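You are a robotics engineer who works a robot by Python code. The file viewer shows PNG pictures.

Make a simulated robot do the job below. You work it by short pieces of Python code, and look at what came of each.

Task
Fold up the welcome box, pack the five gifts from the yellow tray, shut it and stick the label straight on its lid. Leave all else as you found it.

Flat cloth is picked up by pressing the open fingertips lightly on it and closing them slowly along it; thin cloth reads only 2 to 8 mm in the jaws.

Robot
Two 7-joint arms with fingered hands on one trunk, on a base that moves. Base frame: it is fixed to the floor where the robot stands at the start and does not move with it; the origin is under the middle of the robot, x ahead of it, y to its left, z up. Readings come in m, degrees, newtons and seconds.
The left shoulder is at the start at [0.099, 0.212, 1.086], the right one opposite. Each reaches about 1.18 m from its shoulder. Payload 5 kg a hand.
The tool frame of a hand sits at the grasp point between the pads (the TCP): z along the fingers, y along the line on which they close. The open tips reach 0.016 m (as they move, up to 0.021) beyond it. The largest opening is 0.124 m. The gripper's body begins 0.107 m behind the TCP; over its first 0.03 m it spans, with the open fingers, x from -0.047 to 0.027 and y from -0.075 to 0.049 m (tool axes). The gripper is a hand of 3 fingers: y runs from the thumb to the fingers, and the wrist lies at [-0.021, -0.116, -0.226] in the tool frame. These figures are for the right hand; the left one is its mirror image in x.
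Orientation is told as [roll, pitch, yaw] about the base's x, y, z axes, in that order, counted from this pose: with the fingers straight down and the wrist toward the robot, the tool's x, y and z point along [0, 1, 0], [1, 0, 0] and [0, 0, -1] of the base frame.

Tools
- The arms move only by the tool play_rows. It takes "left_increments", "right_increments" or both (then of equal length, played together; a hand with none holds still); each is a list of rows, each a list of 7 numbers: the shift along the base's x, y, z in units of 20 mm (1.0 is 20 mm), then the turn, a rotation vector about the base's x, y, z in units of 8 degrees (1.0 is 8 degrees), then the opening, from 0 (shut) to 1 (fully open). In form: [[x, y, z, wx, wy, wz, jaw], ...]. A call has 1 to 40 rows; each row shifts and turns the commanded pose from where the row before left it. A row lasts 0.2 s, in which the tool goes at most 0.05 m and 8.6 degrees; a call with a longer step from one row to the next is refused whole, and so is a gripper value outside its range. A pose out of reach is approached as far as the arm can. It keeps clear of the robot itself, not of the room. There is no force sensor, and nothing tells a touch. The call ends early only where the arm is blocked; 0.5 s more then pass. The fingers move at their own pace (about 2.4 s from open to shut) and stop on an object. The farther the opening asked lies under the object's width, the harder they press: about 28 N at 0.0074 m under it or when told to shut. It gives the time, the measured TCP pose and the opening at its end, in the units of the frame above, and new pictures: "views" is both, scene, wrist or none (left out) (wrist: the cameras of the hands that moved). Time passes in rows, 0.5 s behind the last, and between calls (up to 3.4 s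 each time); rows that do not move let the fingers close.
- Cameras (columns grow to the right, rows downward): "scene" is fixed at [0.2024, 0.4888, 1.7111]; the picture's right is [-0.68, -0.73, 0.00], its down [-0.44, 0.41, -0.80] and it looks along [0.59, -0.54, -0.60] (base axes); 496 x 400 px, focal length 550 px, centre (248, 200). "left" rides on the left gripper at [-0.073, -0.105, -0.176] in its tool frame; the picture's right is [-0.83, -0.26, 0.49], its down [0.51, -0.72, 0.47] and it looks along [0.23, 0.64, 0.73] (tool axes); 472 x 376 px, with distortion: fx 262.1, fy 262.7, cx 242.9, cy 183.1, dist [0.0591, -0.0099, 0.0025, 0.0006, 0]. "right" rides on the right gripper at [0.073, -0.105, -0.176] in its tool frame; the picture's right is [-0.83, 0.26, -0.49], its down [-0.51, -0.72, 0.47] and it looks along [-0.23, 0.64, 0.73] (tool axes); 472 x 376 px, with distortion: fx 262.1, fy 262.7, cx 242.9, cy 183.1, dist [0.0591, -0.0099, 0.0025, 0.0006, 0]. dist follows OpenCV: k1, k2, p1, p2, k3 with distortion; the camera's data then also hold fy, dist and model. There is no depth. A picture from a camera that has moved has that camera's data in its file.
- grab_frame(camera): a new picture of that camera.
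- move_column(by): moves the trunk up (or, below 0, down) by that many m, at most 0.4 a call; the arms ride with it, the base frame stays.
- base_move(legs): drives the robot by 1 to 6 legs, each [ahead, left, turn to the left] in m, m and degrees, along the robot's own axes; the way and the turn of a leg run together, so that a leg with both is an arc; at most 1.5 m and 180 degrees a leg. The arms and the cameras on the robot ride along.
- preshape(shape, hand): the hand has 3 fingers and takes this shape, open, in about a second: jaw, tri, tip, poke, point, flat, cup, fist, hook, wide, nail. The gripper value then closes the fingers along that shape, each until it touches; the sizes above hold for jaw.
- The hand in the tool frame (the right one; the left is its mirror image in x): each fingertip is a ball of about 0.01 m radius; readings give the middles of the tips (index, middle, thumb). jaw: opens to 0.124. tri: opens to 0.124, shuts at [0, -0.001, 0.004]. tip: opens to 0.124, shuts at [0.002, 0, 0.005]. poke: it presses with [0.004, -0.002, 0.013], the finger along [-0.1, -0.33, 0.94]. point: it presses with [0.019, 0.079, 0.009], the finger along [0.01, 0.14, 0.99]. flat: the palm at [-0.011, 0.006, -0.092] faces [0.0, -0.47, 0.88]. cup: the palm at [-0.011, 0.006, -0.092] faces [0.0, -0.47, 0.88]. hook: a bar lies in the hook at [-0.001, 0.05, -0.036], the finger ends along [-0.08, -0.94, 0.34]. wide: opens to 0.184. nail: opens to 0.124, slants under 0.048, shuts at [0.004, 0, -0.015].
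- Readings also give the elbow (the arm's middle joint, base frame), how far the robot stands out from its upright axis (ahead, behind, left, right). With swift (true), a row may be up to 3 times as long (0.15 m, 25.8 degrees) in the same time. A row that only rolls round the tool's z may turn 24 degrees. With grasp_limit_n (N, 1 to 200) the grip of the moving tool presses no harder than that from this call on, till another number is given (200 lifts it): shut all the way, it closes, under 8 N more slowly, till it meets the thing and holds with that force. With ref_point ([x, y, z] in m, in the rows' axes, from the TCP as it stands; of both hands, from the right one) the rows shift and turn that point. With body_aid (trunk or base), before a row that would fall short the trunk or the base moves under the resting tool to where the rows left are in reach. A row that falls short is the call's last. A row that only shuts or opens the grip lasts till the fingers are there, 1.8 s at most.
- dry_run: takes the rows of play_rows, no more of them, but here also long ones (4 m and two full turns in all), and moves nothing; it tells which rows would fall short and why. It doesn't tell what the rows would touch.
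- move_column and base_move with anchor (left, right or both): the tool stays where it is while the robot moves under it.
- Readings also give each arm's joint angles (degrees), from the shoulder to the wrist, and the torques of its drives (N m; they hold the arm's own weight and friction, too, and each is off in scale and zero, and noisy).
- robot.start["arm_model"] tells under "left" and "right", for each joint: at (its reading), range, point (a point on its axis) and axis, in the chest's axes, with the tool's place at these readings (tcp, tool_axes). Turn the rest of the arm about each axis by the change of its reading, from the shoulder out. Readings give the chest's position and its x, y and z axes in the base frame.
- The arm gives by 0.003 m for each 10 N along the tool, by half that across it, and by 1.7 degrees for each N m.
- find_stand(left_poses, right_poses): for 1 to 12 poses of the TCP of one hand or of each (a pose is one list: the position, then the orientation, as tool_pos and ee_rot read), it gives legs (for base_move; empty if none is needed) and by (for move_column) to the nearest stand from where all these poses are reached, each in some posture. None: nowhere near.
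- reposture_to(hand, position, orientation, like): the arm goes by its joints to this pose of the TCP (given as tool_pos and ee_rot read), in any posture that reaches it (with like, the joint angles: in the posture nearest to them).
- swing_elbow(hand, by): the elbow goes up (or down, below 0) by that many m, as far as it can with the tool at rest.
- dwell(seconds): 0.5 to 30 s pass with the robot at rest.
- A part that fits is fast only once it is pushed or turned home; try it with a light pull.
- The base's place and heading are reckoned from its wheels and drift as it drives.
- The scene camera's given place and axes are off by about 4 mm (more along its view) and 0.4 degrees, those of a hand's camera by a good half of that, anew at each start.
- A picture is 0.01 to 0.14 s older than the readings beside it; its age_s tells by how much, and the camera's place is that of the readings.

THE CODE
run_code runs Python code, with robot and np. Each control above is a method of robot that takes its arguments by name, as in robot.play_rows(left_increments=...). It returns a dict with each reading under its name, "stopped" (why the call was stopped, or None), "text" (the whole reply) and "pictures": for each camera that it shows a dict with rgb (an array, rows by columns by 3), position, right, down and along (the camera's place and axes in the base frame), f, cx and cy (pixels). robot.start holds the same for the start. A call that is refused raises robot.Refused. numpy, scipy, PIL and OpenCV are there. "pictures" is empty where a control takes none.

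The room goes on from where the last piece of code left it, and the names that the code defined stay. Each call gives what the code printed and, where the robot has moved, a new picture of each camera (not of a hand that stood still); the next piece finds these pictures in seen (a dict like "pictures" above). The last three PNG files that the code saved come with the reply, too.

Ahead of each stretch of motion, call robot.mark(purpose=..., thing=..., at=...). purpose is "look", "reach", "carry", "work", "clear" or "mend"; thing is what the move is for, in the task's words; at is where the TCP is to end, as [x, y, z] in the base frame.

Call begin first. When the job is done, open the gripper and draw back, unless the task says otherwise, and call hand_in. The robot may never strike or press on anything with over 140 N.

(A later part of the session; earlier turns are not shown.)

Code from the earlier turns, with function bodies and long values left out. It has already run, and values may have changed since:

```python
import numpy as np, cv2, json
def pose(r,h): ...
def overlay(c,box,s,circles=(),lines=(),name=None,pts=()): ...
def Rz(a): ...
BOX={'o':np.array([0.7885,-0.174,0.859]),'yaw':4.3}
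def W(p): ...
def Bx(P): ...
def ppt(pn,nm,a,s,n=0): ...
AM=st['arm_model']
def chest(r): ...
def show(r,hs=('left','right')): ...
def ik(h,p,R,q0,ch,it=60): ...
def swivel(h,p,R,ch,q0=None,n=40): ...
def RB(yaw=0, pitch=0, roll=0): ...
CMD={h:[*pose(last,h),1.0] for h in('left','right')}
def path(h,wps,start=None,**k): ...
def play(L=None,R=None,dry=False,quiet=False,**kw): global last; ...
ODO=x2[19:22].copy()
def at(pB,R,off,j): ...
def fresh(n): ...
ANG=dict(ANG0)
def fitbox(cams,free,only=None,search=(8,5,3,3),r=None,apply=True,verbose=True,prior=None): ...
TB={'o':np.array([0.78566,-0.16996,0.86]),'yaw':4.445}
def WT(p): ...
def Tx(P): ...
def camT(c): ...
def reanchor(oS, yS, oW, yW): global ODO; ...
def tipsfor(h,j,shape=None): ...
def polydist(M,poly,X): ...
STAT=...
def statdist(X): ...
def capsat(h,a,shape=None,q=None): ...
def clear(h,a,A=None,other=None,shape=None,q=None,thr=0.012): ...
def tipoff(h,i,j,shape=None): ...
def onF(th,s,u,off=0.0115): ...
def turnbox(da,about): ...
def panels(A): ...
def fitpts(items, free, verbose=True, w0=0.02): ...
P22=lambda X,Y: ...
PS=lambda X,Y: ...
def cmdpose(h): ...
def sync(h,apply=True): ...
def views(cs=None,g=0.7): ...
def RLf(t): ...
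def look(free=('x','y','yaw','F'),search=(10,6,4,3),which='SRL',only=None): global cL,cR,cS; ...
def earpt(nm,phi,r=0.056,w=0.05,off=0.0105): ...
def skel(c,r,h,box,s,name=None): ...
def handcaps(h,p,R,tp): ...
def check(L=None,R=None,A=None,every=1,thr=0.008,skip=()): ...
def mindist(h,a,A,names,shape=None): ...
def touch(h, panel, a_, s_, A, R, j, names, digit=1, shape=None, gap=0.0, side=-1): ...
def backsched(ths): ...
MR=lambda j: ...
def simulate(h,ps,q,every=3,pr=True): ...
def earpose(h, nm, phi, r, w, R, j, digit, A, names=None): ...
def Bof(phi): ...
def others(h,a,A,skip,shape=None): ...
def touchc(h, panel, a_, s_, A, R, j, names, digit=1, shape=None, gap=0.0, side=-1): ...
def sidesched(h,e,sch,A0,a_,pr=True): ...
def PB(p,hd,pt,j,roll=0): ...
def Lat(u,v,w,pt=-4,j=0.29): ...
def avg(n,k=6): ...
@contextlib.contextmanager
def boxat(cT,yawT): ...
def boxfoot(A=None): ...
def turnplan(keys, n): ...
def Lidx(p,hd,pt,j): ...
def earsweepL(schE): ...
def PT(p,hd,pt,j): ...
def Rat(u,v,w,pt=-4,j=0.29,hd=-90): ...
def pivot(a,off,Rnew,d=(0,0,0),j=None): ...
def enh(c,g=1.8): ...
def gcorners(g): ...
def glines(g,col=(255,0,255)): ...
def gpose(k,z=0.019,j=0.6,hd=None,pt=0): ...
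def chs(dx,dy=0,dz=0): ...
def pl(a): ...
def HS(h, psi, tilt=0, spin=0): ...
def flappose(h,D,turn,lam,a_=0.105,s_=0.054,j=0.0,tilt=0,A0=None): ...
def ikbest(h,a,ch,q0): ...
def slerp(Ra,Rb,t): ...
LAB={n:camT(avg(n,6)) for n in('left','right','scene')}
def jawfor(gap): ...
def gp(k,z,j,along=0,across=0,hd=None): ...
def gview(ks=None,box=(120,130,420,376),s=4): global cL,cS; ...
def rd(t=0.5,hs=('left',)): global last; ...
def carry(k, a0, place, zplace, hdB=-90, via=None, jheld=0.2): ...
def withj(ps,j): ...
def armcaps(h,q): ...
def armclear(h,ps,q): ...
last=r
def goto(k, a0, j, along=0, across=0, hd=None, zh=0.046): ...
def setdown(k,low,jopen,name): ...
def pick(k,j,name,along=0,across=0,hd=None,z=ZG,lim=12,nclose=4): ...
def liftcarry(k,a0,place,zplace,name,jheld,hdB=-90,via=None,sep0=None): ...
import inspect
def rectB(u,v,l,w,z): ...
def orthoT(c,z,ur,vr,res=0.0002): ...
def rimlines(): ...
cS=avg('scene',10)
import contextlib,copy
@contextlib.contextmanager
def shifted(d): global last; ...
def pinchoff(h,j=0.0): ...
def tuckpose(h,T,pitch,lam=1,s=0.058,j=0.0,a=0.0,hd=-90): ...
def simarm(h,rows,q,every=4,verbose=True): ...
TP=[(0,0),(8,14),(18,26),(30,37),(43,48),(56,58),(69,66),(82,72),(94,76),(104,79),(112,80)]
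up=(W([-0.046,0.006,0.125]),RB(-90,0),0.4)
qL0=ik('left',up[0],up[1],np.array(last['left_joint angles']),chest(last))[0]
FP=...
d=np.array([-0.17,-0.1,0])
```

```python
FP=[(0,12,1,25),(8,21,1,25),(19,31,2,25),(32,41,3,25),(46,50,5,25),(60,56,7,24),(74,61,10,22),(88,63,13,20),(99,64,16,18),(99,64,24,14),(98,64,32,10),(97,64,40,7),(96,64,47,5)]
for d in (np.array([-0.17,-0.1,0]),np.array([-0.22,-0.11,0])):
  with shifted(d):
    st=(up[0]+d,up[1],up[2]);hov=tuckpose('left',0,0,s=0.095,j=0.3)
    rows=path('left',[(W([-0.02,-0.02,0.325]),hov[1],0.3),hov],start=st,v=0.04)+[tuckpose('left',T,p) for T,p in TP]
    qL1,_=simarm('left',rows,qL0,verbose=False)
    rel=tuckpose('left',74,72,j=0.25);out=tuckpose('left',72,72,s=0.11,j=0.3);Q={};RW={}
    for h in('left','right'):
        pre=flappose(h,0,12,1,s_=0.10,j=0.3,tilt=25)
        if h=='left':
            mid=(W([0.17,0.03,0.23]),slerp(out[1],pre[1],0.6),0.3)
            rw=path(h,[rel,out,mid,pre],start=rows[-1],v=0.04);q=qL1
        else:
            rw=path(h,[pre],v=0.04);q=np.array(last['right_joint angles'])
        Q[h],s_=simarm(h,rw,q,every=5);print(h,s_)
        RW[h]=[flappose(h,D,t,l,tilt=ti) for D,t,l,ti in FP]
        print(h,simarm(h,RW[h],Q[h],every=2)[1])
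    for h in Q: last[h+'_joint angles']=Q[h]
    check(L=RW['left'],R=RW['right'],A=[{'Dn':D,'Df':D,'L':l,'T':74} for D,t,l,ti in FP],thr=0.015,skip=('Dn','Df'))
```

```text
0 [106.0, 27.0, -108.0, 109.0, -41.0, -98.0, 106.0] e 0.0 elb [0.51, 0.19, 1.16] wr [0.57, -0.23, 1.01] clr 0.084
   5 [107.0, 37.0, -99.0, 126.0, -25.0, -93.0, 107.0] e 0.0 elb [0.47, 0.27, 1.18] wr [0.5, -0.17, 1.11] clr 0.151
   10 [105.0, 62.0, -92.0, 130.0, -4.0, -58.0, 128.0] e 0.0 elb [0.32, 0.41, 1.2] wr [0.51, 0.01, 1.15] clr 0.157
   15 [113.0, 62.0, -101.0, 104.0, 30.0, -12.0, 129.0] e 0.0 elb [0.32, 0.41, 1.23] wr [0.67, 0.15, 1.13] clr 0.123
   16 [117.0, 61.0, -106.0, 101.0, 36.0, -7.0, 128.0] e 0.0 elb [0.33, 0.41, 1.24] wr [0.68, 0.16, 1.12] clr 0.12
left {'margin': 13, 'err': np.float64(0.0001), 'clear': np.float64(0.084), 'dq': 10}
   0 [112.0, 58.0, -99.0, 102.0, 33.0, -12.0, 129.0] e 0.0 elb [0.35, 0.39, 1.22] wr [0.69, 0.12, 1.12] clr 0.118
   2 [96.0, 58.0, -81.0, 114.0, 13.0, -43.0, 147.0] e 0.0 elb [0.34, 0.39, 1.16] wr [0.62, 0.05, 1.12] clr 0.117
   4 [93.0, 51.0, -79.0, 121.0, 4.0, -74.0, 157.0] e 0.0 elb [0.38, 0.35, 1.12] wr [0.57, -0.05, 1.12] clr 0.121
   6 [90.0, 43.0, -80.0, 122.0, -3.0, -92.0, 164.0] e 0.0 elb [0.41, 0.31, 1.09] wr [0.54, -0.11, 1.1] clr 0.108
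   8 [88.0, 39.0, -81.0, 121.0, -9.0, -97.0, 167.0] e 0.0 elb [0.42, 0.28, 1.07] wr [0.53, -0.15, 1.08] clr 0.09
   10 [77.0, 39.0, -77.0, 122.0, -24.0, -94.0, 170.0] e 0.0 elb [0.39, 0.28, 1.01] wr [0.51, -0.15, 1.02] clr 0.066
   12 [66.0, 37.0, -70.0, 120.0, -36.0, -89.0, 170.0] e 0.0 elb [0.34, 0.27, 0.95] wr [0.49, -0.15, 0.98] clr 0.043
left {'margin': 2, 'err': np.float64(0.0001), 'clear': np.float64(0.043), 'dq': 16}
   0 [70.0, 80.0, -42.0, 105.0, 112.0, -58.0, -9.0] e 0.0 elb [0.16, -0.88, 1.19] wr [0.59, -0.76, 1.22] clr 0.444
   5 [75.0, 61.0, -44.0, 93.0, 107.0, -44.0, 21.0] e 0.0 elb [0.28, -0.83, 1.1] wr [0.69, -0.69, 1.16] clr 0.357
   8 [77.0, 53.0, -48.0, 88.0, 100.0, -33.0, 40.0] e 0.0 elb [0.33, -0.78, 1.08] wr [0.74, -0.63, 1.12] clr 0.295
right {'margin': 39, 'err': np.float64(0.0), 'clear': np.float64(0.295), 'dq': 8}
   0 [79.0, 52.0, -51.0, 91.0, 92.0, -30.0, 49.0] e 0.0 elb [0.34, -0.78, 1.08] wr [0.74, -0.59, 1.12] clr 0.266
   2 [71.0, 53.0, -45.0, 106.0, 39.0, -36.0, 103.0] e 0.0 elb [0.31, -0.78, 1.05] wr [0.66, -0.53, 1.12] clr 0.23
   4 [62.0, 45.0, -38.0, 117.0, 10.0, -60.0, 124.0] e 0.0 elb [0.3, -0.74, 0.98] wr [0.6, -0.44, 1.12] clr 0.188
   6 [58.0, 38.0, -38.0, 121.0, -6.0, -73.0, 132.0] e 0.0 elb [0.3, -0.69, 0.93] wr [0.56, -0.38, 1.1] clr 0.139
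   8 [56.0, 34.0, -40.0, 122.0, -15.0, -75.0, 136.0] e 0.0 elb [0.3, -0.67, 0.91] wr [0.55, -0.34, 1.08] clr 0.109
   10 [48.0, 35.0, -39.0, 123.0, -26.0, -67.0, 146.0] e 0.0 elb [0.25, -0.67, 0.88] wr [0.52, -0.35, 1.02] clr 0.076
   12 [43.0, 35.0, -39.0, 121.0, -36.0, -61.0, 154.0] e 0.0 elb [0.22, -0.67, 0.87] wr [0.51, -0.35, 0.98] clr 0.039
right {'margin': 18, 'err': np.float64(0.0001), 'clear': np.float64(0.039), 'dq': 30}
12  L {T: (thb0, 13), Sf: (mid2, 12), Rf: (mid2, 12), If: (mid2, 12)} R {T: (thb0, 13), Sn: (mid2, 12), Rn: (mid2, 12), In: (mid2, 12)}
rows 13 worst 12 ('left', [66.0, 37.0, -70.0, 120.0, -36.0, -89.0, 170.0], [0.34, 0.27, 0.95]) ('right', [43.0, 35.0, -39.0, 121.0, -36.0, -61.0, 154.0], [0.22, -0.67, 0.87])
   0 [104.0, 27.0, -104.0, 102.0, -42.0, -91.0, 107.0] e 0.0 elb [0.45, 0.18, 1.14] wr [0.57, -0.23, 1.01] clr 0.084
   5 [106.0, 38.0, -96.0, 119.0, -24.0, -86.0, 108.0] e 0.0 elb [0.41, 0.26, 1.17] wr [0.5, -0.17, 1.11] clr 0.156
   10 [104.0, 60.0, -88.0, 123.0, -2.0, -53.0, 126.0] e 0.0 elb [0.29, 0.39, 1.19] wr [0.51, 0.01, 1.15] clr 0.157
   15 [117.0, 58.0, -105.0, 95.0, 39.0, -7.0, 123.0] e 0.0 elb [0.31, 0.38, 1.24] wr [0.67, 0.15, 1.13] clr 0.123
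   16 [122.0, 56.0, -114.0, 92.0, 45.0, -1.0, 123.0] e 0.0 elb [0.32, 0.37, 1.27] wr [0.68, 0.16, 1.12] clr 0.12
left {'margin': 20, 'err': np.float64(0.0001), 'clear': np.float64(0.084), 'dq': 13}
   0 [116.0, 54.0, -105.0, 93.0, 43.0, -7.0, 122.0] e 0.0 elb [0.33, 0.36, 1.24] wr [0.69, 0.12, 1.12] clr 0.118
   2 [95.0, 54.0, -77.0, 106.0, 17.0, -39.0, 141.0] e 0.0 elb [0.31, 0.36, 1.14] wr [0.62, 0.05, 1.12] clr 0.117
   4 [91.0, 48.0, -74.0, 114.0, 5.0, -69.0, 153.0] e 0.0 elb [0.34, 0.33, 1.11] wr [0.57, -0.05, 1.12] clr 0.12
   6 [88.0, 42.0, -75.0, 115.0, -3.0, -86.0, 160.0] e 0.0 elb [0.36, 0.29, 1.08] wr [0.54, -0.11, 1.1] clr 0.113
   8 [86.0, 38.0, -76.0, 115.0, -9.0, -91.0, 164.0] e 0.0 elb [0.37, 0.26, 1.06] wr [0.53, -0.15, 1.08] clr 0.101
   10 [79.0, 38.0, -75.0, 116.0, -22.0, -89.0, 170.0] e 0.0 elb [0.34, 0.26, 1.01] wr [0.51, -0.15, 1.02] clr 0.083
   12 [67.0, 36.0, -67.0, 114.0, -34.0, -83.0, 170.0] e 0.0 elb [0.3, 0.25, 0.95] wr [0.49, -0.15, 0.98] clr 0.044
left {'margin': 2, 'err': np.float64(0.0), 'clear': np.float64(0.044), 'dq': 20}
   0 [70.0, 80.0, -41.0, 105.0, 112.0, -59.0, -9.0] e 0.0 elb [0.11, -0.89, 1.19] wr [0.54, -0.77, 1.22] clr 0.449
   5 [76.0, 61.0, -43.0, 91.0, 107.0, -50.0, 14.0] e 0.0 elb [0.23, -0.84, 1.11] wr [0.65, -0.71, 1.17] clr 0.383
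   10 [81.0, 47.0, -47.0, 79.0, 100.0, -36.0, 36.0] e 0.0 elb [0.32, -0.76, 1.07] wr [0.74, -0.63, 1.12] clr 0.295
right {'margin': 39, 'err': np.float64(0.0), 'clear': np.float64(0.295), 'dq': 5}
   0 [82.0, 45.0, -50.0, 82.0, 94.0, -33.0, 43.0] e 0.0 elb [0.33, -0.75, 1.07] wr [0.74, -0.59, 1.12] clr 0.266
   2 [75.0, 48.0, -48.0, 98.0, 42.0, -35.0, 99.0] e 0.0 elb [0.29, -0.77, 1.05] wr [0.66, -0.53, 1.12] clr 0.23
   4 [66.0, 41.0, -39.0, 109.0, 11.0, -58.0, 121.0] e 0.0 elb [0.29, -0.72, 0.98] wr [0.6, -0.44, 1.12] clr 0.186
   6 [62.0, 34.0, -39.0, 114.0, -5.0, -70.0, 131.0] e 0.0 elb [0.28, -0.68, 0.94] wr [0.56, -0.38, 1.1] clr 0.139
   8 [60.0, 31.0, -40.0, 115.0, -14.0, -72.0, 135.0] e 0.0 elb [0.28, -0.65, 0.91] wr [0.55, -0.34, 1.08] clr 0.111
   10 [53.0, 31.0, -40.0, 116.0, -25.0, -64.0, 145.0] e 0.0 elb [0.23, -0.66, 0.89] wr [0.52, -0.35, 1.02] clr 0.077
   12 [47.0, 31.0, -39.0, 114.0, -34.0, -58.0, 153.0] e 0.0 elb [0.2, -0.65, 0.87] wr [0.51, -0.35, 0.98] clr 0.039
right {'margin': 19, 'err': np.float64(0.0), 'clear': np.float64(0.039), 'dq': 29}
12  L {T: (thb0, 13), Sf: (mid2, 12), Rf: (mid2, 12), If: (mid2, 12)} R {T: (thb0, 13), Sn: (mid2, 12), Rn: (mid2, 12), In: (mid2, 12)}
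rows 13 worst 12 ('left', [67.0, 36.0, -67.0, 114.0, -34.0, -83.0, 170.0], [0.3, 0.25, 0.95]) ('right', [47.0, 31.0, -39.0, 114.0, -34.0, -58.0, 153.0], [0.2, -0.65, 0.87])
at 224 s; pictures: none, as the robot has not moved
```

```python
def squeeze(h,lam,T,af=0.06,st=0.05,u=0.0,gapf=0.0,gapt=0.0,dj=0.0,pmin=-90):
    pn=panels({**ANG,'L':lam,'T':T});f=ppt(pn,'L',0,af,-(0.0112+gapf));t=ppt(pn,'T',0,st,-(0.012+gapt));f[0]=t[0]=u
    dd=f-t;pitch=np.degrees(np.arctan2(dd[2],-dd[1]));js=np.linspace(0,1,101);ln=[tipsfor(h,j)[:2,1].mean()-tipsfor(h,j)[2,1] for j in js]
    j=float(np.interp(np.linalg.norm(dd),ln,js));R_=RB(-90,max(pitch,pmin));p=at(t,R_,tipsfor(h,j)[2],j)
    return (p[0],p[1],float(np.clip(j+dj,0,1))),pitch,np.linalg.norm(dd)
d=np.array([-0.2,-0.09,0])
with shifted(d):
    for h,q in(('left',[100,30,-75,105,40,-90,90]),('right',[80,40,-55,105,40,-80,70])):
        rows=[]
        for lam,T in((42,71),(46,85),(50,97),(55,106),(60,108),(66,104),(72,100)):
            a,pt,L_=squeeze(h,lam,T,0.07,0.048);rows.append(a)
            if h=='left': print(lam,T,round(pt),round(L_,3),round(a[2],2),Bx(a[0]).round(3),clear(h,a,{'L':lam,'T':T,'Dn':90,'Df':90},thr=0.01))
        print(h,simarm(h,rows,np.array(q,float),every=2)[1])
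    for nm,R_ in(('p58',PT([0,0,0],-75,58,0)[1]),('flip',PT([0,0,0],105,-80,0)[1]),('flip60',PT([0,0,0],105,-60,0)[1])):
        p=WT([-0.121,0.318,0.076]);o=swivel('left',p,R_,chest(last))
        print(nm,[(x[0].round(0).tolist(),x[1].round(2).tolist(),round(x[2])) for x in o[::max(1,len(o)//4)]])
        R2=Rz(75)@R_;p=W([-0.018,0.045,0.10]);o=swivel('left',p,R2,chest(last))
        print('  place',[(x[0].round(0).tolist(),x[1].round(2).tolist(),round(x[2])) for x in o[::max(1,len(o)//4)]])
```

```text
42 71 -24 0.122 0.83 [0.    0.009 0.167] {'L': ('mid2', -1), 'T': ('thb2', 1)}
46 85 -16 0.115 0.77 [0.    0.013 0.155] {'L': ('mid2', -1), 'T': ('thb2', 1)}
50 97 -8 0.108 0.71 [0.    0.016 0.144] {'L': ('idx2', -1), 'T': ('thb2', 1)}
55 106 0 0.101 0.66 [0.    0.018 0.133] {'L': ('idx2', -1), 'T': ('thb2', 1)}
60 108 5 0.1 0.65 [0.    0.022 0.124] {'L': ('idx2', -1), 'T': ('thb2', 0)}
66 104 10 0.103 0.67 [0.    0.027 0.114] {'L': ('idx2', -1), 'T': ('thb2', 1)}
72 100 15 0.106 0.7 [0.    0.032 0.103] {'F': ('thb2', 1), 'L': ('idx2', -1), 'T': ('thb2', 1)}
   0 [108.0, 19.0, -73.0, 79.0, 68.0, -96.0, 60.0] e 0.0 elb [0.5, 0.14, 1.19] wr [0.76, -0.21, 1.28] clr 0.193
   2 [106.0, 24.0, -77.0, 93.0, 53.0, -90.0, 70.0] e 0.0 elb [0.49, 0.18, 1.18] wr [0.69, -0.22, 1.24] clr 0.184
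   4 [104.0, 26.0, -81.0, 102.0, 39.0, -87.0, 78.0] e 0.0 elb [0.48, 0.2, 1.16] wr [0.63, -0.22, 1.2] clr 0.169
   6 [102.0, 28.0, -85.0, 108.0, 25.0, -86.0, 84.0] e 0.0 elb [0.47, 0.21, 1.14] wr [0.58, -0.22, 1.15] clr 0.146
left {'margin': 19, 'err': np.float64(0.0), 'clear': np.float64(0.146), 'dq': 30}
   0 [100.0, 22.0, -60.0, 82.0, 61.0, -101.0, 45.0] e 0.0 elb [0.48, -0.56, 1.14] wr [0.77, -0.25, 1.28] clr 0.255
   2 [95.0, 29.0, -62.0, 97.0, 49.0, -92.0, 52.0] e 0.0 elb [0.45, -0.61, 1.11] wr [0.69, -0.26, 1.24] clr 0.24
   4 [91.0, 33.0, -64.0, 106.0, 36.0, -85.0, 59.0] e 0.0 elb [0.43, -0.64, 1.08] wr [0.63, -0.26, 1.2] clr 0.216
   6 [87.0, 36.0, -66.0, 113.0, 23.0, -80.0, 64.0] e 0.0 elb [0.4, -0.66, 1.06] wr [0.59, -0.27, 1.15] clr 0.185
right {'margin': 14, 'err': np.float64(0.0002), 'clear': np.float64(0.185), 'dq': 25}
p58 [([45.0, 15.0, 31.0, 89.0, 102.0, -100.0, -67.0], [0.22, 0.15, 0.83], 15), ([42.0, 20.0, 25.0, 89.0, 108.0, -94.0, -68.0], [0.19, 0.19, 0.83], 21), ([38.0, 31.0, 14.0, 89.0, 120.0, -83.0, -73.0], [0.16, 0.27, 0.86], 32), ([36.0, 42.0, 3.0, 89.0, 134.0, -73.0, -81.0], [0.14, 0.34, 0.91], 30), ([38.0, 57.0, -16.0, 89.0, 154.0, -64.0, -95.0], [0.13, 0.41, 0.99], 10)]
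  place [([36.0, -4.0, -31.0, 110.0, -59.0, -43.0, 49.0], [0.15, -0.03, 0.79], 19), ([44.0, 7.0, -42.0, 110.0, -56.0, -56.0, 59.0], [0.22, 0.05, 0.8], 30), ([72.0, 24.0, -75.0, 110.0, -43.0, -82.0, 83.0], [0.37, 0.18, 0.94], 33), ([97.0, 24.0, -104.0, 110.0, -28.0, -96.0, 103.0], [0.47, 0.18, 1.1], 19), ([119.0, 14.0, -129.0, 110.0, -8.0, -104.0, 127.0], [0.51, 0.1, 1.25], 11)]
flip [([39.0, 35.0, 12.0, 106.0, 78.0, -102.0, 125.0], [0.16, 0.3, 0.88], 13), ([41.0, 66.0, -16.0, 106.0, 101.0, -68.0, 125.0], [0.13, 0.45, 1.06], 38), ([72.0, 79.0, -59.0, 106.0, 116.0, -53.0, 119.0], [0.14, 0.48, 1.18], 38), ([110.0, 80.0, -103.0, 106.0, 125.0, -46.0, 114.0], [0.16, 0.48, 1.23], 38)]
  place [([47.0, -15.0, -27.0, 108.0, -26.0, -95.0, -158.0], [0.24, -0.13, 0.84], 8), ([62.0, 5.0, -46.0, 108.0, -3.0, -102.0, -131.0], [0.35, 0.03, 0.88], 13), ([83.0, 18.0, -70.0, 108.0, 18.0, -98.0, -105.0], [0.44, 0.13, 1.0], 17), ([114.0, 19.0, -104.0, 108.0, 40.0, -83.0, -78.0], [0.5, 0.14, 1.22], 32), ([137.0, 8.0, -130.0, 108.0, 52.0, -63.0, -58.0], [0.5, 0.05, 1.39], 17)]
flip60 [([46.0, 44.0, -2.0, 109.0, 70.0, -107.0, 134.0], [0.19, 0.35, 0.94], 8), ([56.0, 66.0, -29.0, 109.0, 87.0, -82.0, 139.0], [0.17, 0.45, 1.08], 33), ([83.0, 75.0, -64.0, 109.0, 95.0, -69.0, 139.0], [0.18, 0.47, 1.18], 33), ([113.0, 76.0, -99.0, 109.0, 101.0, -61.0, 138.0], [0.19, 0.47, 1.24], 34), ([143.0, 72.0, -135.0, 109.0, 109.0, -52.0, 135.0], [0.21, 0.46, 1.3], 12)]
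  place [([78.0, 10.0, -53.0, 101.0, 29.0, -111.0, -118.0], [0.43, 0.07, 0.97], 4), ([93.0, 18.0, -71.0, 101.0, 47.0, -100.0, -104.0], [0.48, 0.13, 1.08], 15), ([117.0, 20.0, -100.0, 101.0, 65.0, -80.0, -91.0], [0.51, 0.14, 1.25], 35), ([134.0, 14.0, -121.0, 101.0, 78.0, -62.0, -84.0], [0.5, 0.1, 1.37], 26), ([148.0, 2.0, -139.0, 101.0, 91.0, -42.0, -82.0], [0.46, 0.01, 1.48], 8)]
at 224 s; pictures: none, as the robot has not moved
```

```python
STAT.pop('g_orange',None)
hov=tuckpose('left',0,0,s=0.102,j=0.3)
print(Bx(hov[0]))
wp=[PB([-0.046,0.004,0.075],-90,0,0.52),PB([-0.043,0.008,0.11],-90,0,0.5),PB([-0.02,0.002,0.22],-90,0,0.35),PB([-0.008,-0.012,0.305],-90,0,0.3),PB([-0.004,-0.035,0.338],-90,0,0.3),hov]
rows=path('left',wp,v=0.04)
check(L=rows,thr=0.015);print(simarm('left',rows,np.array(last['left_joint angles']),every=3))
play(L=rows,dry=True);
```

```text
[-0.002      -0.08617252  0.33841365]
0  L {F: (thb1, 11), L: (mid0, 8)}
1  L {L: (mid0, 13)}
2  L {L: (mid0, 14)}
3  L {L: (mid0, 14), T: (mid0, 15)}
4  L {T: (mid0, 14)}
5  L {T: (mid0, 9)}
rows 10 worst 8 ('left', [121.0, 17.0, -74.0, 103.0, 61.0, -104.0, 82.0], [0.71, 0.21, 1.3])
   0 [105.0, 13.0, -91.0, 112.0, 42.0, -99.0, 100.0] e 0.0 elb [0.71, 0.18, 1.15] wr [0.67, -0.26, 1.15] clr 0.147
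   3 [112.0, 15.0, -83.0, 116.0, 51.0, -104.0, 98.0] e 0.0 elb [0.71, 0.19, 1.22] wr [0.67, -0.24, 1.27] clr 0.216
   6 [119.0, 16.0, -75.0, 113.0, 60.0, -108.0, 92.0] e 0.0 elb [0.71, 0.2, 1.28] wr [0.68, -0.23, 1.38] clr 0.265
   9 [121.0, 17.0, -74.0, 103.0, 61.0, -104.0, 82.0] e 0.0 elb [0.71, 0.21, 1.3] wr [0.76, -0.21, 1.42] clr 0.278
(array([ 121.19036155,   16.70435018,  -74.12075894,  103.14388418,
         60.50584831, -103.88880884,   82.3153452 ]), {'margin': 7, 'err': np.float64(0.0), 'clear': np.float64(0.147), 'dq': 5})
10 rows: every row is in reach
left fingertips at the last pose, as now bent (base frame): [[0.914, -0.231, 1.194], [0.912, -0.207, 1.194], [0.828, -0.229, 1.196]]
at 224 s; pictures: scene
```

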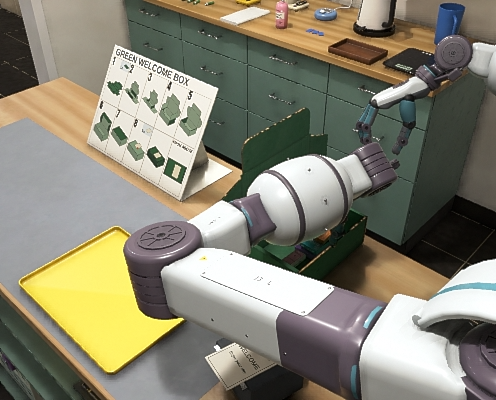

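```python
wp=[PB([-0.046,0.004,0.075],-90,0,0.52),PB([-0.043,0.010,0.11],-90,0,0.5),PB([-0.02,0.006,0.22],-90,0,0.35),PB([-0.008,-0.006,0.308],-90,0,0.3),PB([-0.004,-0.035,0.342],-90,0,0.3),hov]
rows=path('left',wp,v=0.038)
robot.mark(purpose='reach',thing='tuck flap of the lid',at=hov[0].tolist())
r=play(L=rows)
cL,cR,cS=avg('left',3),avg('right',3),avg('scene',3)
for nm,cs in(('S',[cS]),('R',[cR]),('L',[cL])):
    o,y,A=fitbox(cs,['x','y','yaw','L','T','Dn','Df'],apply=False)
views()
```

```text
t 226.5 stopped None
left W [ 0.8702 -0.2262  1.2011] B [-0.002  -0.0837  0.3411] rpy [-0.2, -0.1, 4.0] w 0.0369 jaw q [128.4, 18.4, -83.0, 103.5, 66.8, -96.6, 86.1] elb [0.6959, 0.2209, 1.3571]
   tipsB [[-0.0107, -0.1116, 0.3358], [0.0133, -0.1129, 0.3361], [-0.0022, -0.0532, 0.3379]] tau [39.49, -1.6, 15.46, -2.32, -1.31, 0.2, 0.25]
   err mm [-2.4 -0.2  2.7] deg [-0.2 -0.1 -0.1] tool tips [[-0.0086, 0.0279, 0.0054], [0.0154, 0.0291, 0.005], [-0.0002, -0.0305, 0.0031]]
fit {'x': (-2.3, 1.0), 'y': (-1.7, 0.7), 'yaw': (1.2, 0.5), 'L': (0.7, 0.6), 'T': (-0.4, 2.4), 'Dn': (1.4, 1.1), 'Df': (0.0, 50.0)} n [178] med 0.69
fit {'x': (0.4, 0.1), 'y': (-0.6, 0.3), 'yaw': (-0.1, 0.1), 'L': (1.0, 0.3), 'T': (2.3, 3.4), 'Dn': (0.7, 0.7), 'Df': (-0.8, 0.7)} n [373] med 0.54
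fit {'x': (-0.5, 0.4), 'y': (-0.8, 0.4), 'yaw': (0.4, 0.2), 'L': (0.9, 0.3), 'T': (-0.1, 0.8), 'Dn': (1.2, 0.8), 'Df': (-3.8, 1.1)} n [155] med 0.63
at 227 s; pictures: scene, left, a.png, b.png, c.png
```

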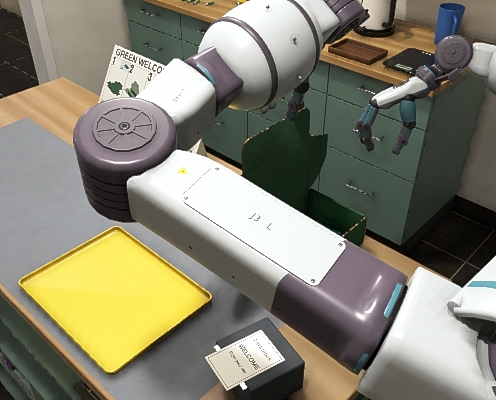

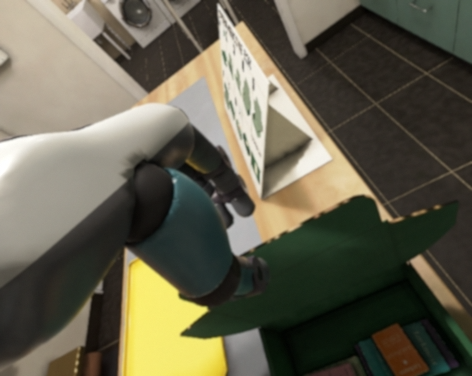

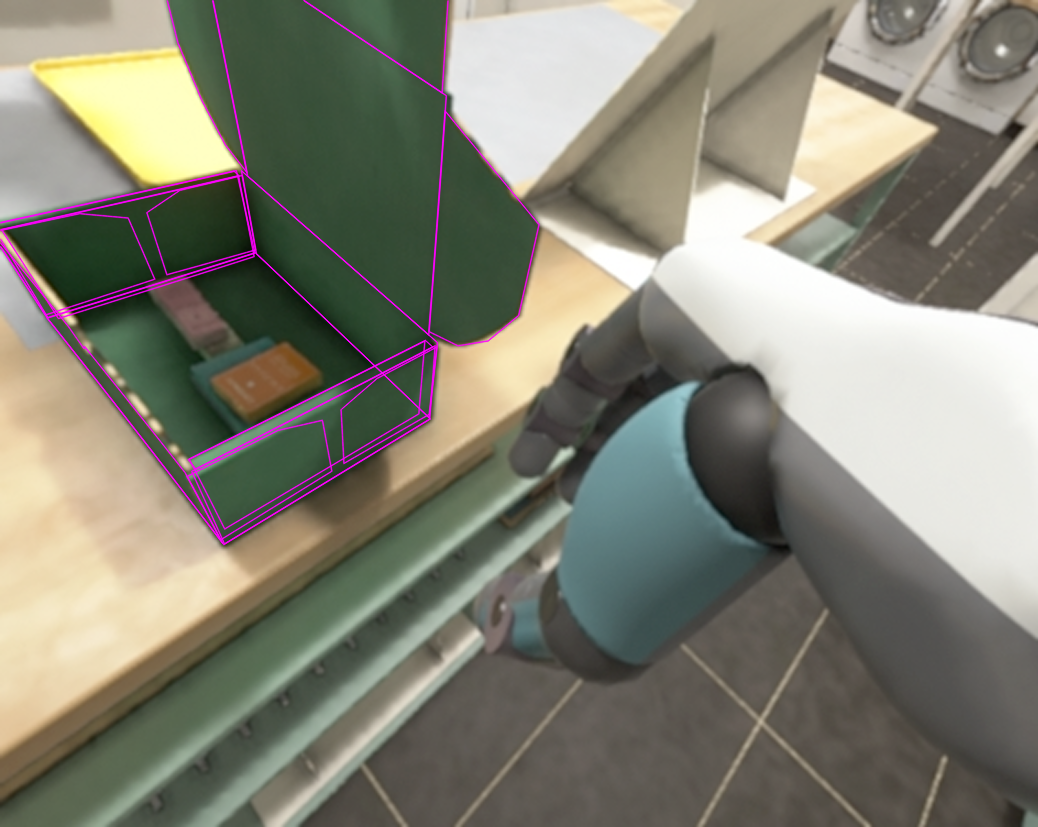

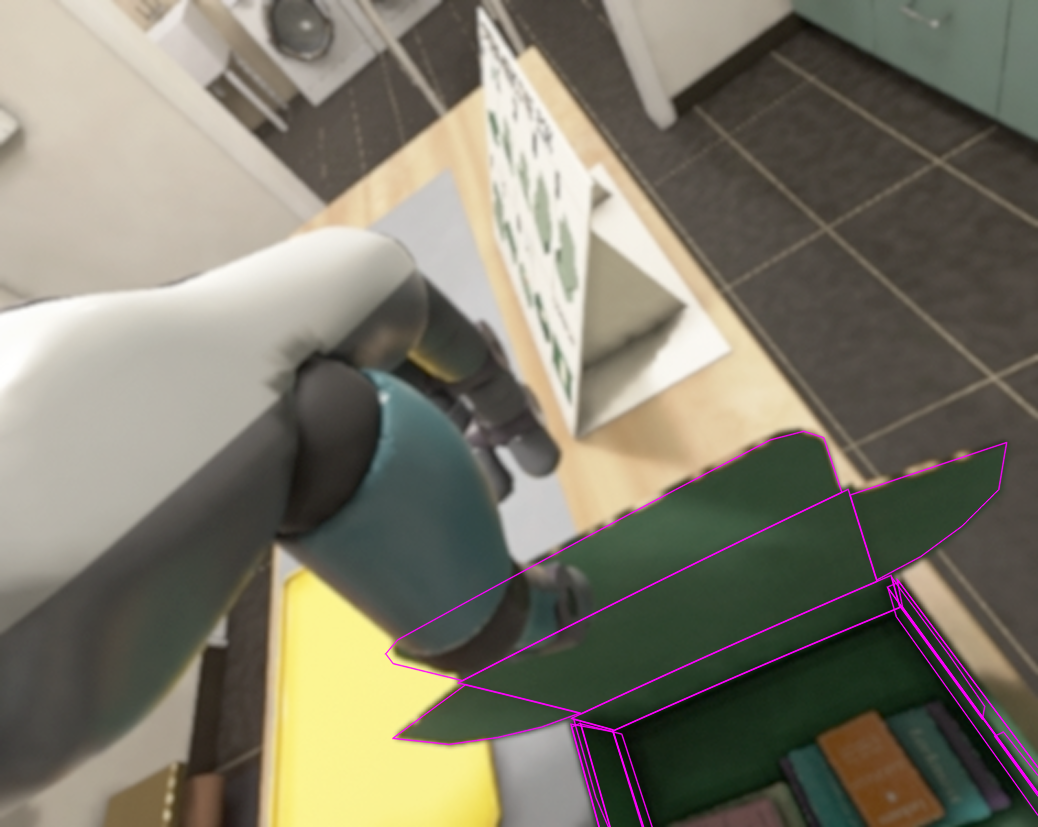

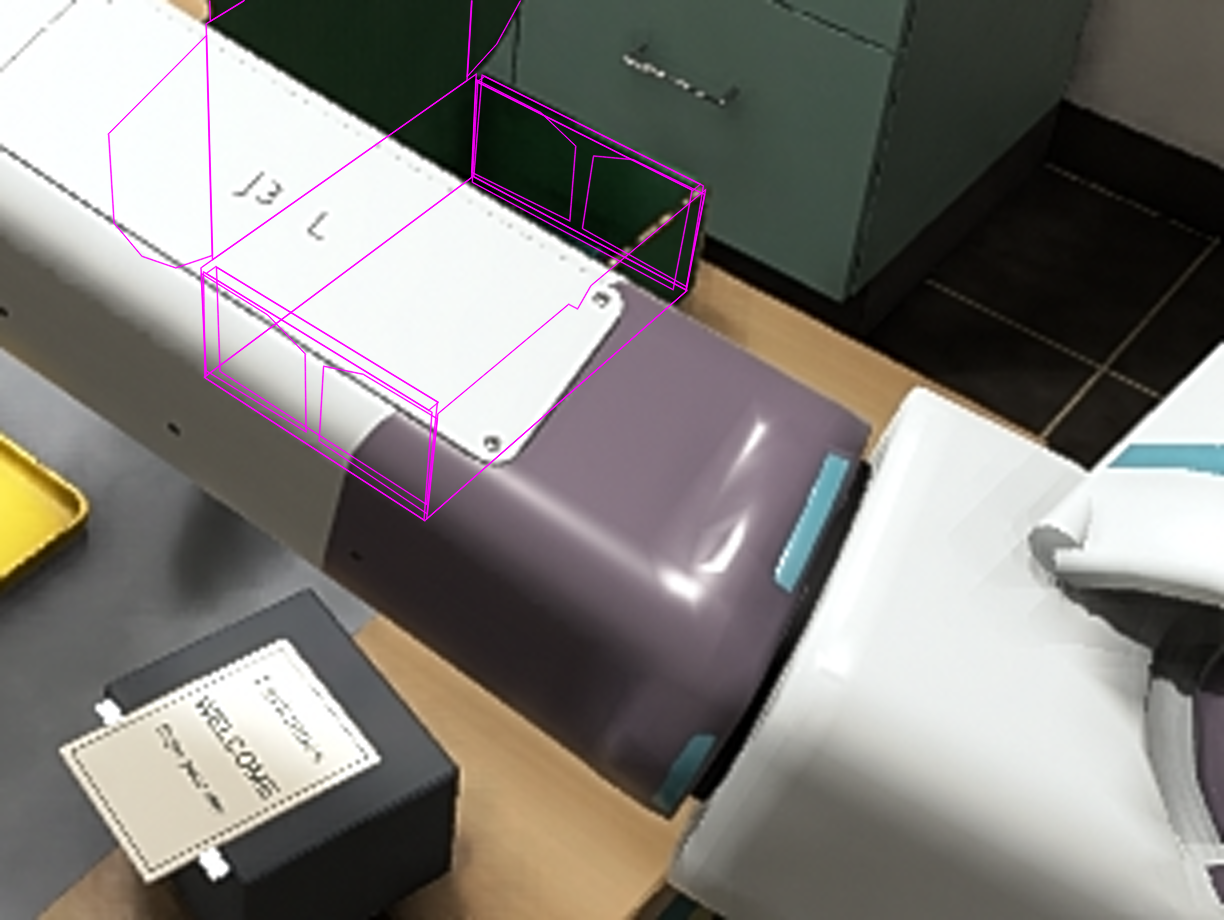

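```python
o0,y0,A0=fitbox([cR,cL],['x','y','yaw','L','T','Dn','Df'],apply=True)
pre_move=dict(o=BOX['o'].copy(),yaw=BOX['yaw'],L=pose(last,'left'),R=pose(last,'right'),cS=avg('scene',8),cL=avg('left',6),cR=avg('right',6),TB=copy.deepcopy(TB),ODO=ODO.copy())
LAB['scene2']=camT(pre_move['cS'])
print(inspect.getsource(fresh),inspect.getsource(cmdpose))
robot.mark(purpose='reach',thing='tuck flap of the lid',at=hov[0].tolist())
r=robot.base_move(legs=[[-0.19,-0.09,0]],anchor='both');last=r
print(r['text'][:300]);show(r,['left','right']);print(r['robot x, y, heading'],r['chest position'])
cL,cR,cS=avg('left',3),avg('right',3),avg('scene',3)
fits={}
for nm,cs in(('S',[cS]),('R',[cR]),('L',[cL]),('W',[cR,cL])):
    fits[nm]=fitbox(cs,['x','y','yaw'],apply=False,search=(12,8,5,3))
views()
```

```text
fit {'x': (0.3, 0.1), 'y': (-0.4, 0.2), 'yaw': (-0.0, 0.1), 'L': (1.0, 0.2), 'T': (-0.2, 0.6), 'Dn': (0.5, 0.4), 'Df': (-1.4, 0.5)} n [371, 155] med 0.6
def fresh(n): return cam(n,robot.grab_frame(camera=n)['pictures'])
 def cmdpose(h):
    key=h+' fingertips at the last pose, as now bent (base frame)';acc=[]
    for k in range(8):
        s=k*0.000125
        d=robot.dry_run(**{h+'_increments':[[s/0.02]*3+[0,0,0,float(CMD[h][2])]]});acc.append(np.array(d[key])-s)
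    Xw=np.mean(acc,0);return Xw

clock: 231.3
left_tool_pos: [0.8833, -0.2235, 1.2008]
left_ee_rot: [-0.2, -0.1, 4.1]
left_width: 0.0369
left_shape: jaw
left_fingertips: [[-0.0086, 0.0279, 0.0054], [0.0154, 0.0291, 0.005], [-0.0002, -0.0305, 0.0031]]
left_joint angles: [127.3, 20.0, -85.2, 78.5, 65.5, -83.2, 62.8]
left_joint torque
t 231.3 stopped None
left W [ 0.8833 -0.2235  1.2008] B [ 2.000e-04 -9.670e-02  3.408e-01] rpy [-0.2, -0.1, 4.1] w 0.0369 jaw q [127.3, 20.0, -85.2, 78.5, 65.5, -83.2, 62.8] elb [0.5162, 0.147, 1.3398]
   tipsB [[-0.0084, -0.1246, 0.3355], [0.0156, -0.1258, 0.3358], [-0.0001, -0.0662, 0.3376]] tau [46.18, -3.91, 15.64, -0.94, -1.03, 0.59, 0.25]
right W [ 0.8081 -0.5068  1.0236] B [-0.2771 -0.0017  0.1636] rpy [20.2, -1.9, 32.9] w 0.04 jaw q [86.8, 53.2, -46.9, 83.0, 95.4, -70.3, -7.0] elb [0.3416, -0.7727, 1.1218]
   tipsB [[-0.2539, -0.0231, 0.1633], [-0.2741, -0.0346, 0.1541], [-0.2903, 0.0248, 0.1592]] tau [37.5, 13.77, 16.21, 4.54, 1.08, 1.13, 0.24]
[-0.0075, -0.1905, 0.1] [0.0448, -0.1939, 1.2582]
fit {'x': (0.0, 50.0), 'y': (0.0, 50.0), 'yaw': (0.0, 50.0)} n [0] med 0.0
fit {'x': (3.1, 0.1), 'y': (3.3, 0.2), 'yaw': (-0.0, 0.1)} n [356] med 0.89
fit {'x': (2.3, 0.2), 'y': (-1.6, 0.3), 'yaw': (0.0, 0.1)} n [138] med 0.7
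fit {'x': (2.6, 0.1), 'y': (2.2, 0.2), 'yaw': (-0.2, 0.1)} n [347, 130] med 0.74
at 231 s; pictures: scene, right, left, a.png, b.png, c.png
```

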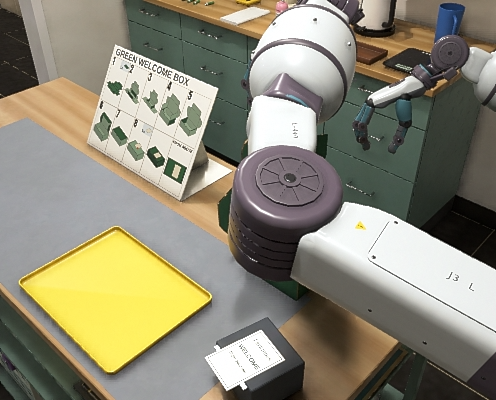

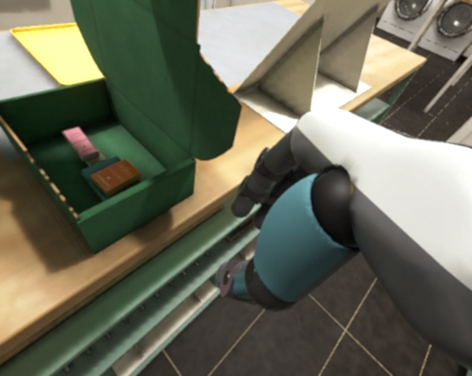

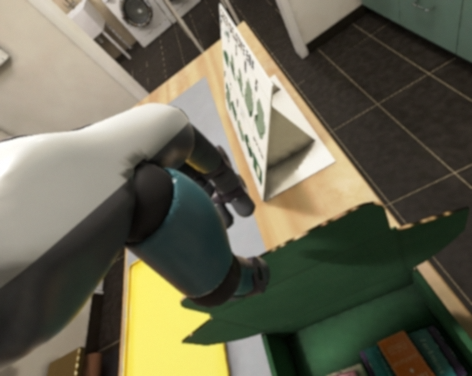

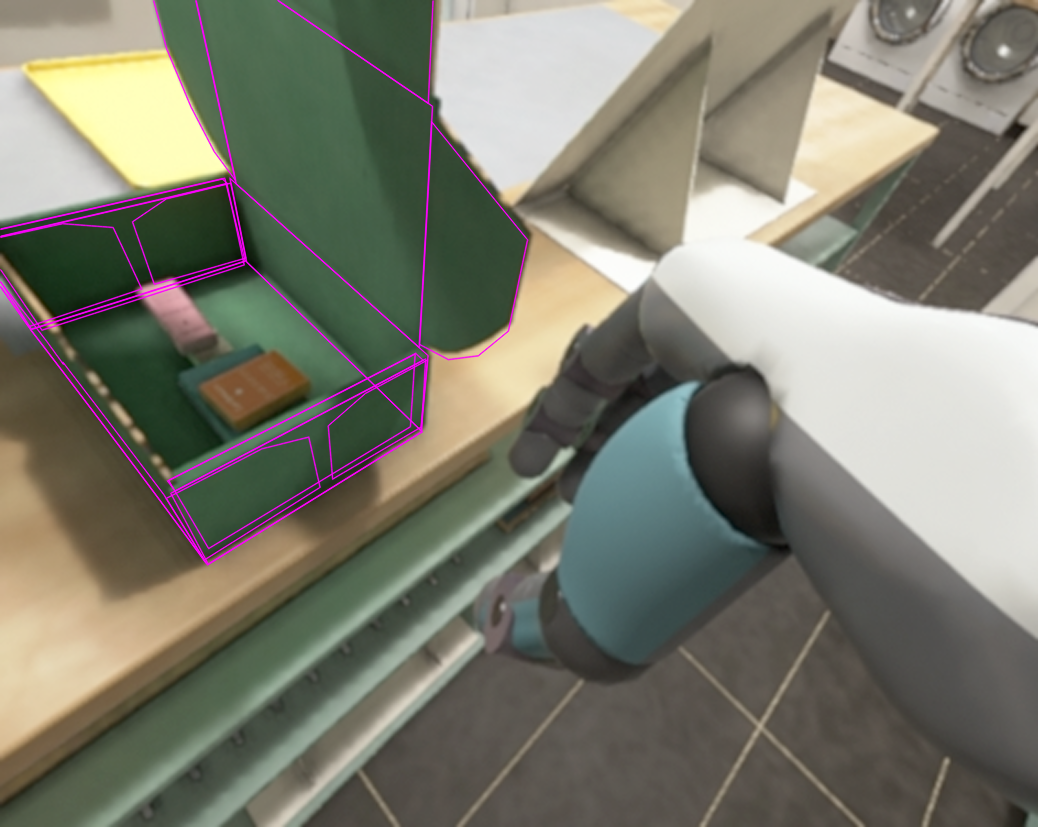

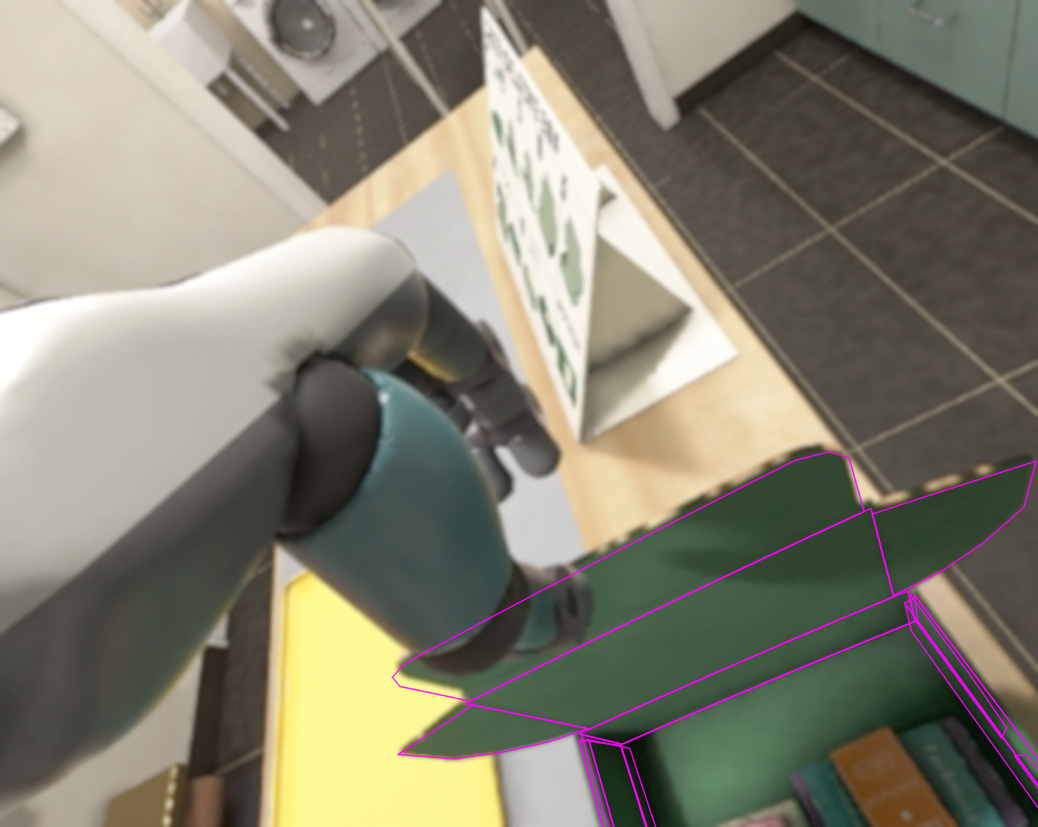

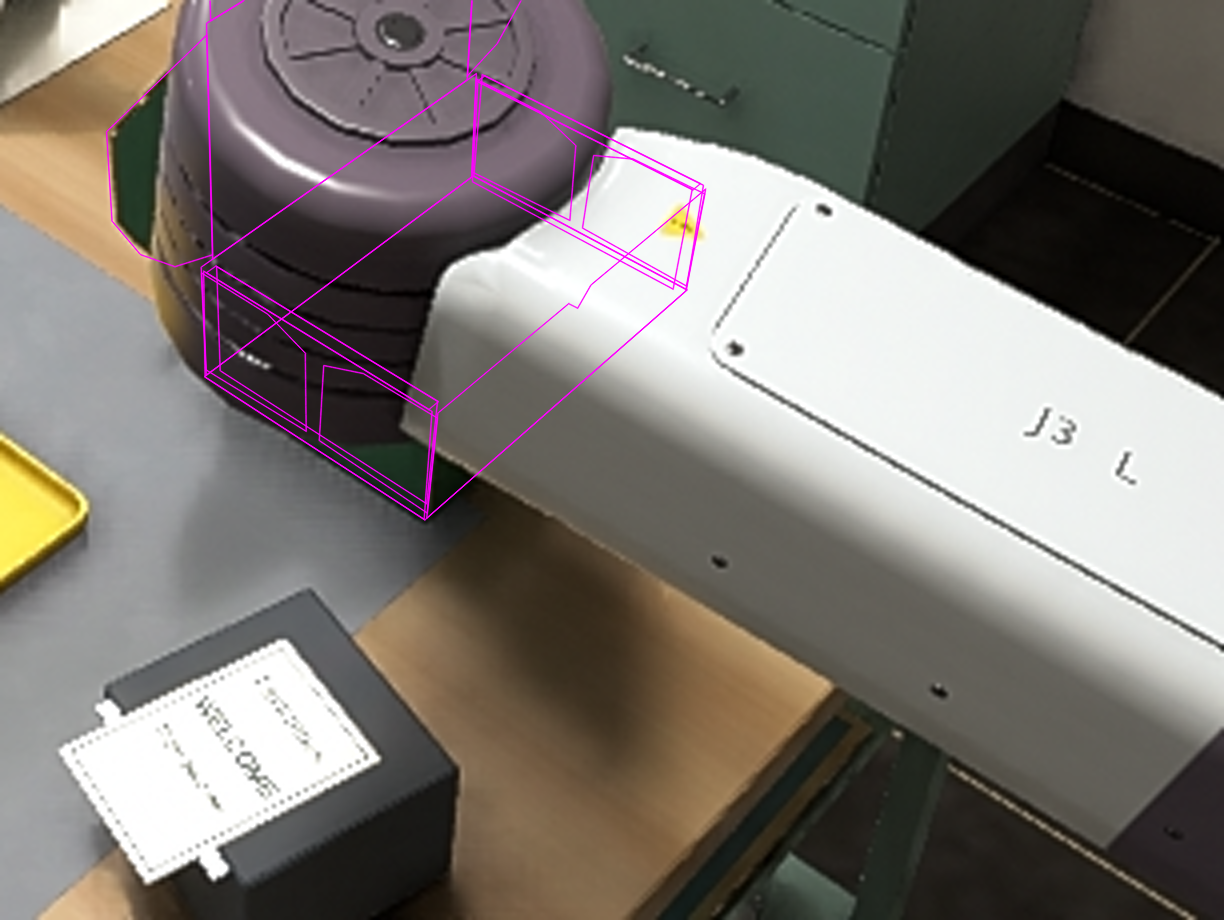

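```python
oS,yS=BOX['o'].copy(),BOX['yaw']
reanchor(oS,yS,oS+[0.0026,0.0015,0],yS-0.1)
for h in('left','right'):
    p,Rm=pose(last,h);CMD[h][0]=p.copy();CMD[h][1]=Rm.copy();sync(h)
ANG.update(T=0,Dn=0.5,Df=-1,L=1)
TP=[(0,0,1),(8,14,1),(18,26,1.5),(30,37,2),(43,48,3),(56,58,4),(69,66,5),(82,72,6),(94,76,7),(104,79,7),(112,80,7)]
g0=tuckpose('left',0,0,j=0.22)
app=path('left',[tuckpose('left',0,0,s=0.085,j=0.28),g0],v=0.02)
grip=[(g0[0],g0[1],0.0)]*3
bend=path('left',[tuckpose('left',T,p,l) for T,p,l in TP[1:]],start=grip[-1],v=0.016,w=7.5)
print(len(app),len(bend))
check(L=app+grip+[tuckpose('left',T,p,l) for T,p,l in TP[1:]],A=[{}]*(len(app)+3)+[{'T':T,'L':l} for T,p,l in TP[1:]],thr=0.012)
print(simarm('left',app+bend,np.array(last['left_joint angles']),every=4))
preR=flappose('right',0,12,1,s_=0.115,j=0.3,tilt=25)
rr=path('right',[preR],v=0.03)
print(len(rr));check(R=rr,thr=0.012);print(simarm('right',rr,np.array(last['right_joint angles']),every=4))
play(L=app+grip+bend,R=rr,dry=True);
```

```text
left cmd offset mm [[-0.2, 2.0, -0.8], [-0.4, 1.0, -1.1], [0.2, 1.7, -2.1]] measured-cmd [ 0.1 -1.6  1.3]
right cmd offset mm [[-1.7, 0.5, 1.6], [-1.6, 0.3, 2.1], [-1.4, -0.9, 1.9]] measured-cmd [ 1.6  0.  -1.9]
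4 13
4  L {T: (thb2, -1)}
14  L {T: (thb2, -2)}
15  L {T: (thb2, -3)}
16  L {T: (thb2, -4)}
rows 17 worst -4 ('left', [112.0, 22.0, -118.0, 106.0, -37.0, -104.0, 113.0], [0.52, 0.16, 1.2])
   0 [127.0, 20.0, -85.0, 79.0, 65.0, -83.0, 63.0] e 0.0 elb [0.52, 0.15, 1.34] wr [0.76, -0.21, 1.42] clr 0.334
   4 [125.0, 22.0, -87.0, 85.0, 60.0, -81.0, 69.0] e 0.0 elb [0.51, 0.16, 1.32] wr [0.74, -0.21, 1.37] clr 0.317
   8 [124.0, 27.0, -96.0, 106.0, 25.0, -82.0, 91.0] e 0.0 elb [0.5, 0.2, 1.3] wr [0.62, -0.22, 1.27] clr 0.284
   12 [118.0, 26.0, -109.0, 114.0, -14.0, -95.0, 106.0] e 0.0 elb [0.51, 0.19, 1.25] wr [0.55, -0.23, 1.12] clr 0.181
   16 [112.0, 22.0, -118.0, 106.0, -37.0, -104.0, 113.0] e 0.0 elb [0.52, 0.16, 1.2] wr [0.56, -0.23, 0.99] clr 0.061
(array([ 112.09844216,   21.54645879, -118.00745376,  106.40881079,
        -36.60581778, -104.32734595,  113.24657653]), {'margin': 11, 'err': np.float64(0.0001), 'clear': np.float64(0.061), 'dq': 10})
9
rows 9 worst 99 ('right', [75.0, 51.0, -40.0, 84.0, 100.0, -38.0, 36.0], [0.32, -0.76, 1.06])
   0 [86.0, 53.0, -46.0, 82.0, 96.0, -69.0, -5.0] e 0.0 elb [0.34, -0.77, 1.12] wr [0.76, -0.66, 1.22] clr 0.377
   4 [80.0, 52.0, -42.0, 81.0, 101.0, -55.0, 14.0] e 0.0 elb [0.33, -0.77, 1.08] wr [0.76, -0.67, 1.17] clr 0.353
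   8 [75.0, 51.0, -40.0, 84.0, 100.0, -38.0, 36.0] e 0.0 elb [0.32, -0.76, 1.06] wr [0.74, -0.65, 1.12] clr 0.306
(array([ 74.67067829,  50.66587157, -40.43921575,  83.75424025,
        99.64431988, -37.99472148,  35.8913092 ]), {'margin': 46, 'err': np.float64(0.0), 'clear': np.float64(0.306), 'dq': 7})
20 rows: every row is in reach
left fingertips at the last pose, as now bent (base frame): [[0.812, -0.238, 1.093], [0.81, -0.215, 1.094], [0.8, -0.23, 1.036]]
right fingertips at the last pose, as now bent (base frame): [[0.919, -0.447, 1.053], [0.917, -0.458, 1.03], [0.859, -0.445, 1.045]]
at 231 s; pictures: scene
```

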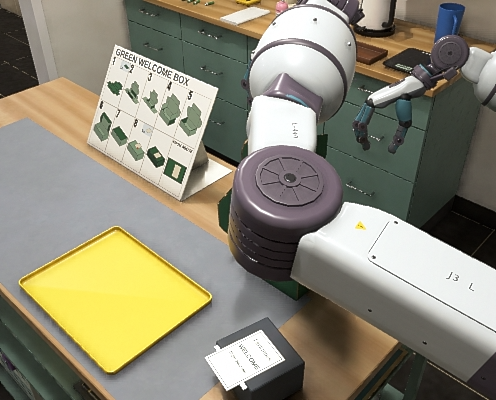

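```python
S0=0.060
g0=tuckpose('left',0,0,s=S0,j=0.2)
app=path('left',[tuckpose('left',0,0,s=0.085,j=0.28),g0],v=0.02)
grip=[(g0[0],g0[1],0.0)]*5
robot.mark(purpose='reach',thing='tuck flap of the lid',at=g0[0].tolist())
r=play(L=app+grip,R=rr,grasp_limit_n=14)
look(('x','y','yaw','L','T','Dn'),which='RL')
```

```text
t 233.6 stopped None
left W [ 0.8747 -0.2256  1.1562] B [-0.0025 -0.0853  0.2962] rpy [-0.2, -0.1, 4.1] w 0.0 jaw q [124.4, 20.9, -85.8, 81.7, 62.8, -82.2, 65.7] elb [0.5204, 0.1524, 1.3162]
   tipsB [[-0.0098, -0.0932, 0.291], [0.0126, -0.0936, 0.2915], [-0.0025, -0.0727, 0.2914]] tau [45.43, -3.26, 16.03, -0.4, -1.1, 0.64, 0.22]
right W [ 0.8877 -0.4522  1.0464] B [-0.2294 -0.0827  0.1864] rpy [65.1, 0.0, -8.1] w 0.0377 jaw q [74.2, 50.6, -40.0, 83.9, 99.6, -37.8, 35.7] elb [0.3207, -0.7605, 1.0512]
   tipsB [[-0.2271, -0.1119, 0.1918], [-0.2373, -0.1106, 0.1695], [-0.2209, -0.0537, 0.1843]] tau [35.99, 17.22, 16.19, 6.97, 0.61, 1.44, 0.17]
   err mm [-0.1 -0.5 -0.2] deg [-0.2 -0.1  0.2] tool tips [[-0.0073, 0.0079, 0.0052], [0.0151, 0.0083, 0.0047], [0.0, -0.0126, 0.0048]]
   err mm [-0.5 -0.4 -0.8] deg [ 0.1 -0.  -0. ] tool tips [[0.0084, 0.0281, 0.0053], [-0.0161, 0.0289, 0.0054], [-0.0009, -0.0301, 0.003]]
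fit {'x': (2.2, 0.2), 'y': (-2.4, 0.2), 'yaw': (0.3, 0.1), 'L': (2.1, 0.2), 'T': (1.8, 0.5), 'Dn': (2.1, 0.4)} n [123, 156] med 0.97
T [ 0.0041 -0.0627  0.    ] 94.2 L [[-0.008, -0.091, 0.291], [0.015, -0.092, 0.291], [-0.0, -0.071, 0.291]] R [[-0.225, -0.109, 0.192], [-0.235, -0.107, 0.17], [-0.219, -0.051, 0.184]]
at 234 s; pictures: scene, right, left, a.png, b.png, c.png
```

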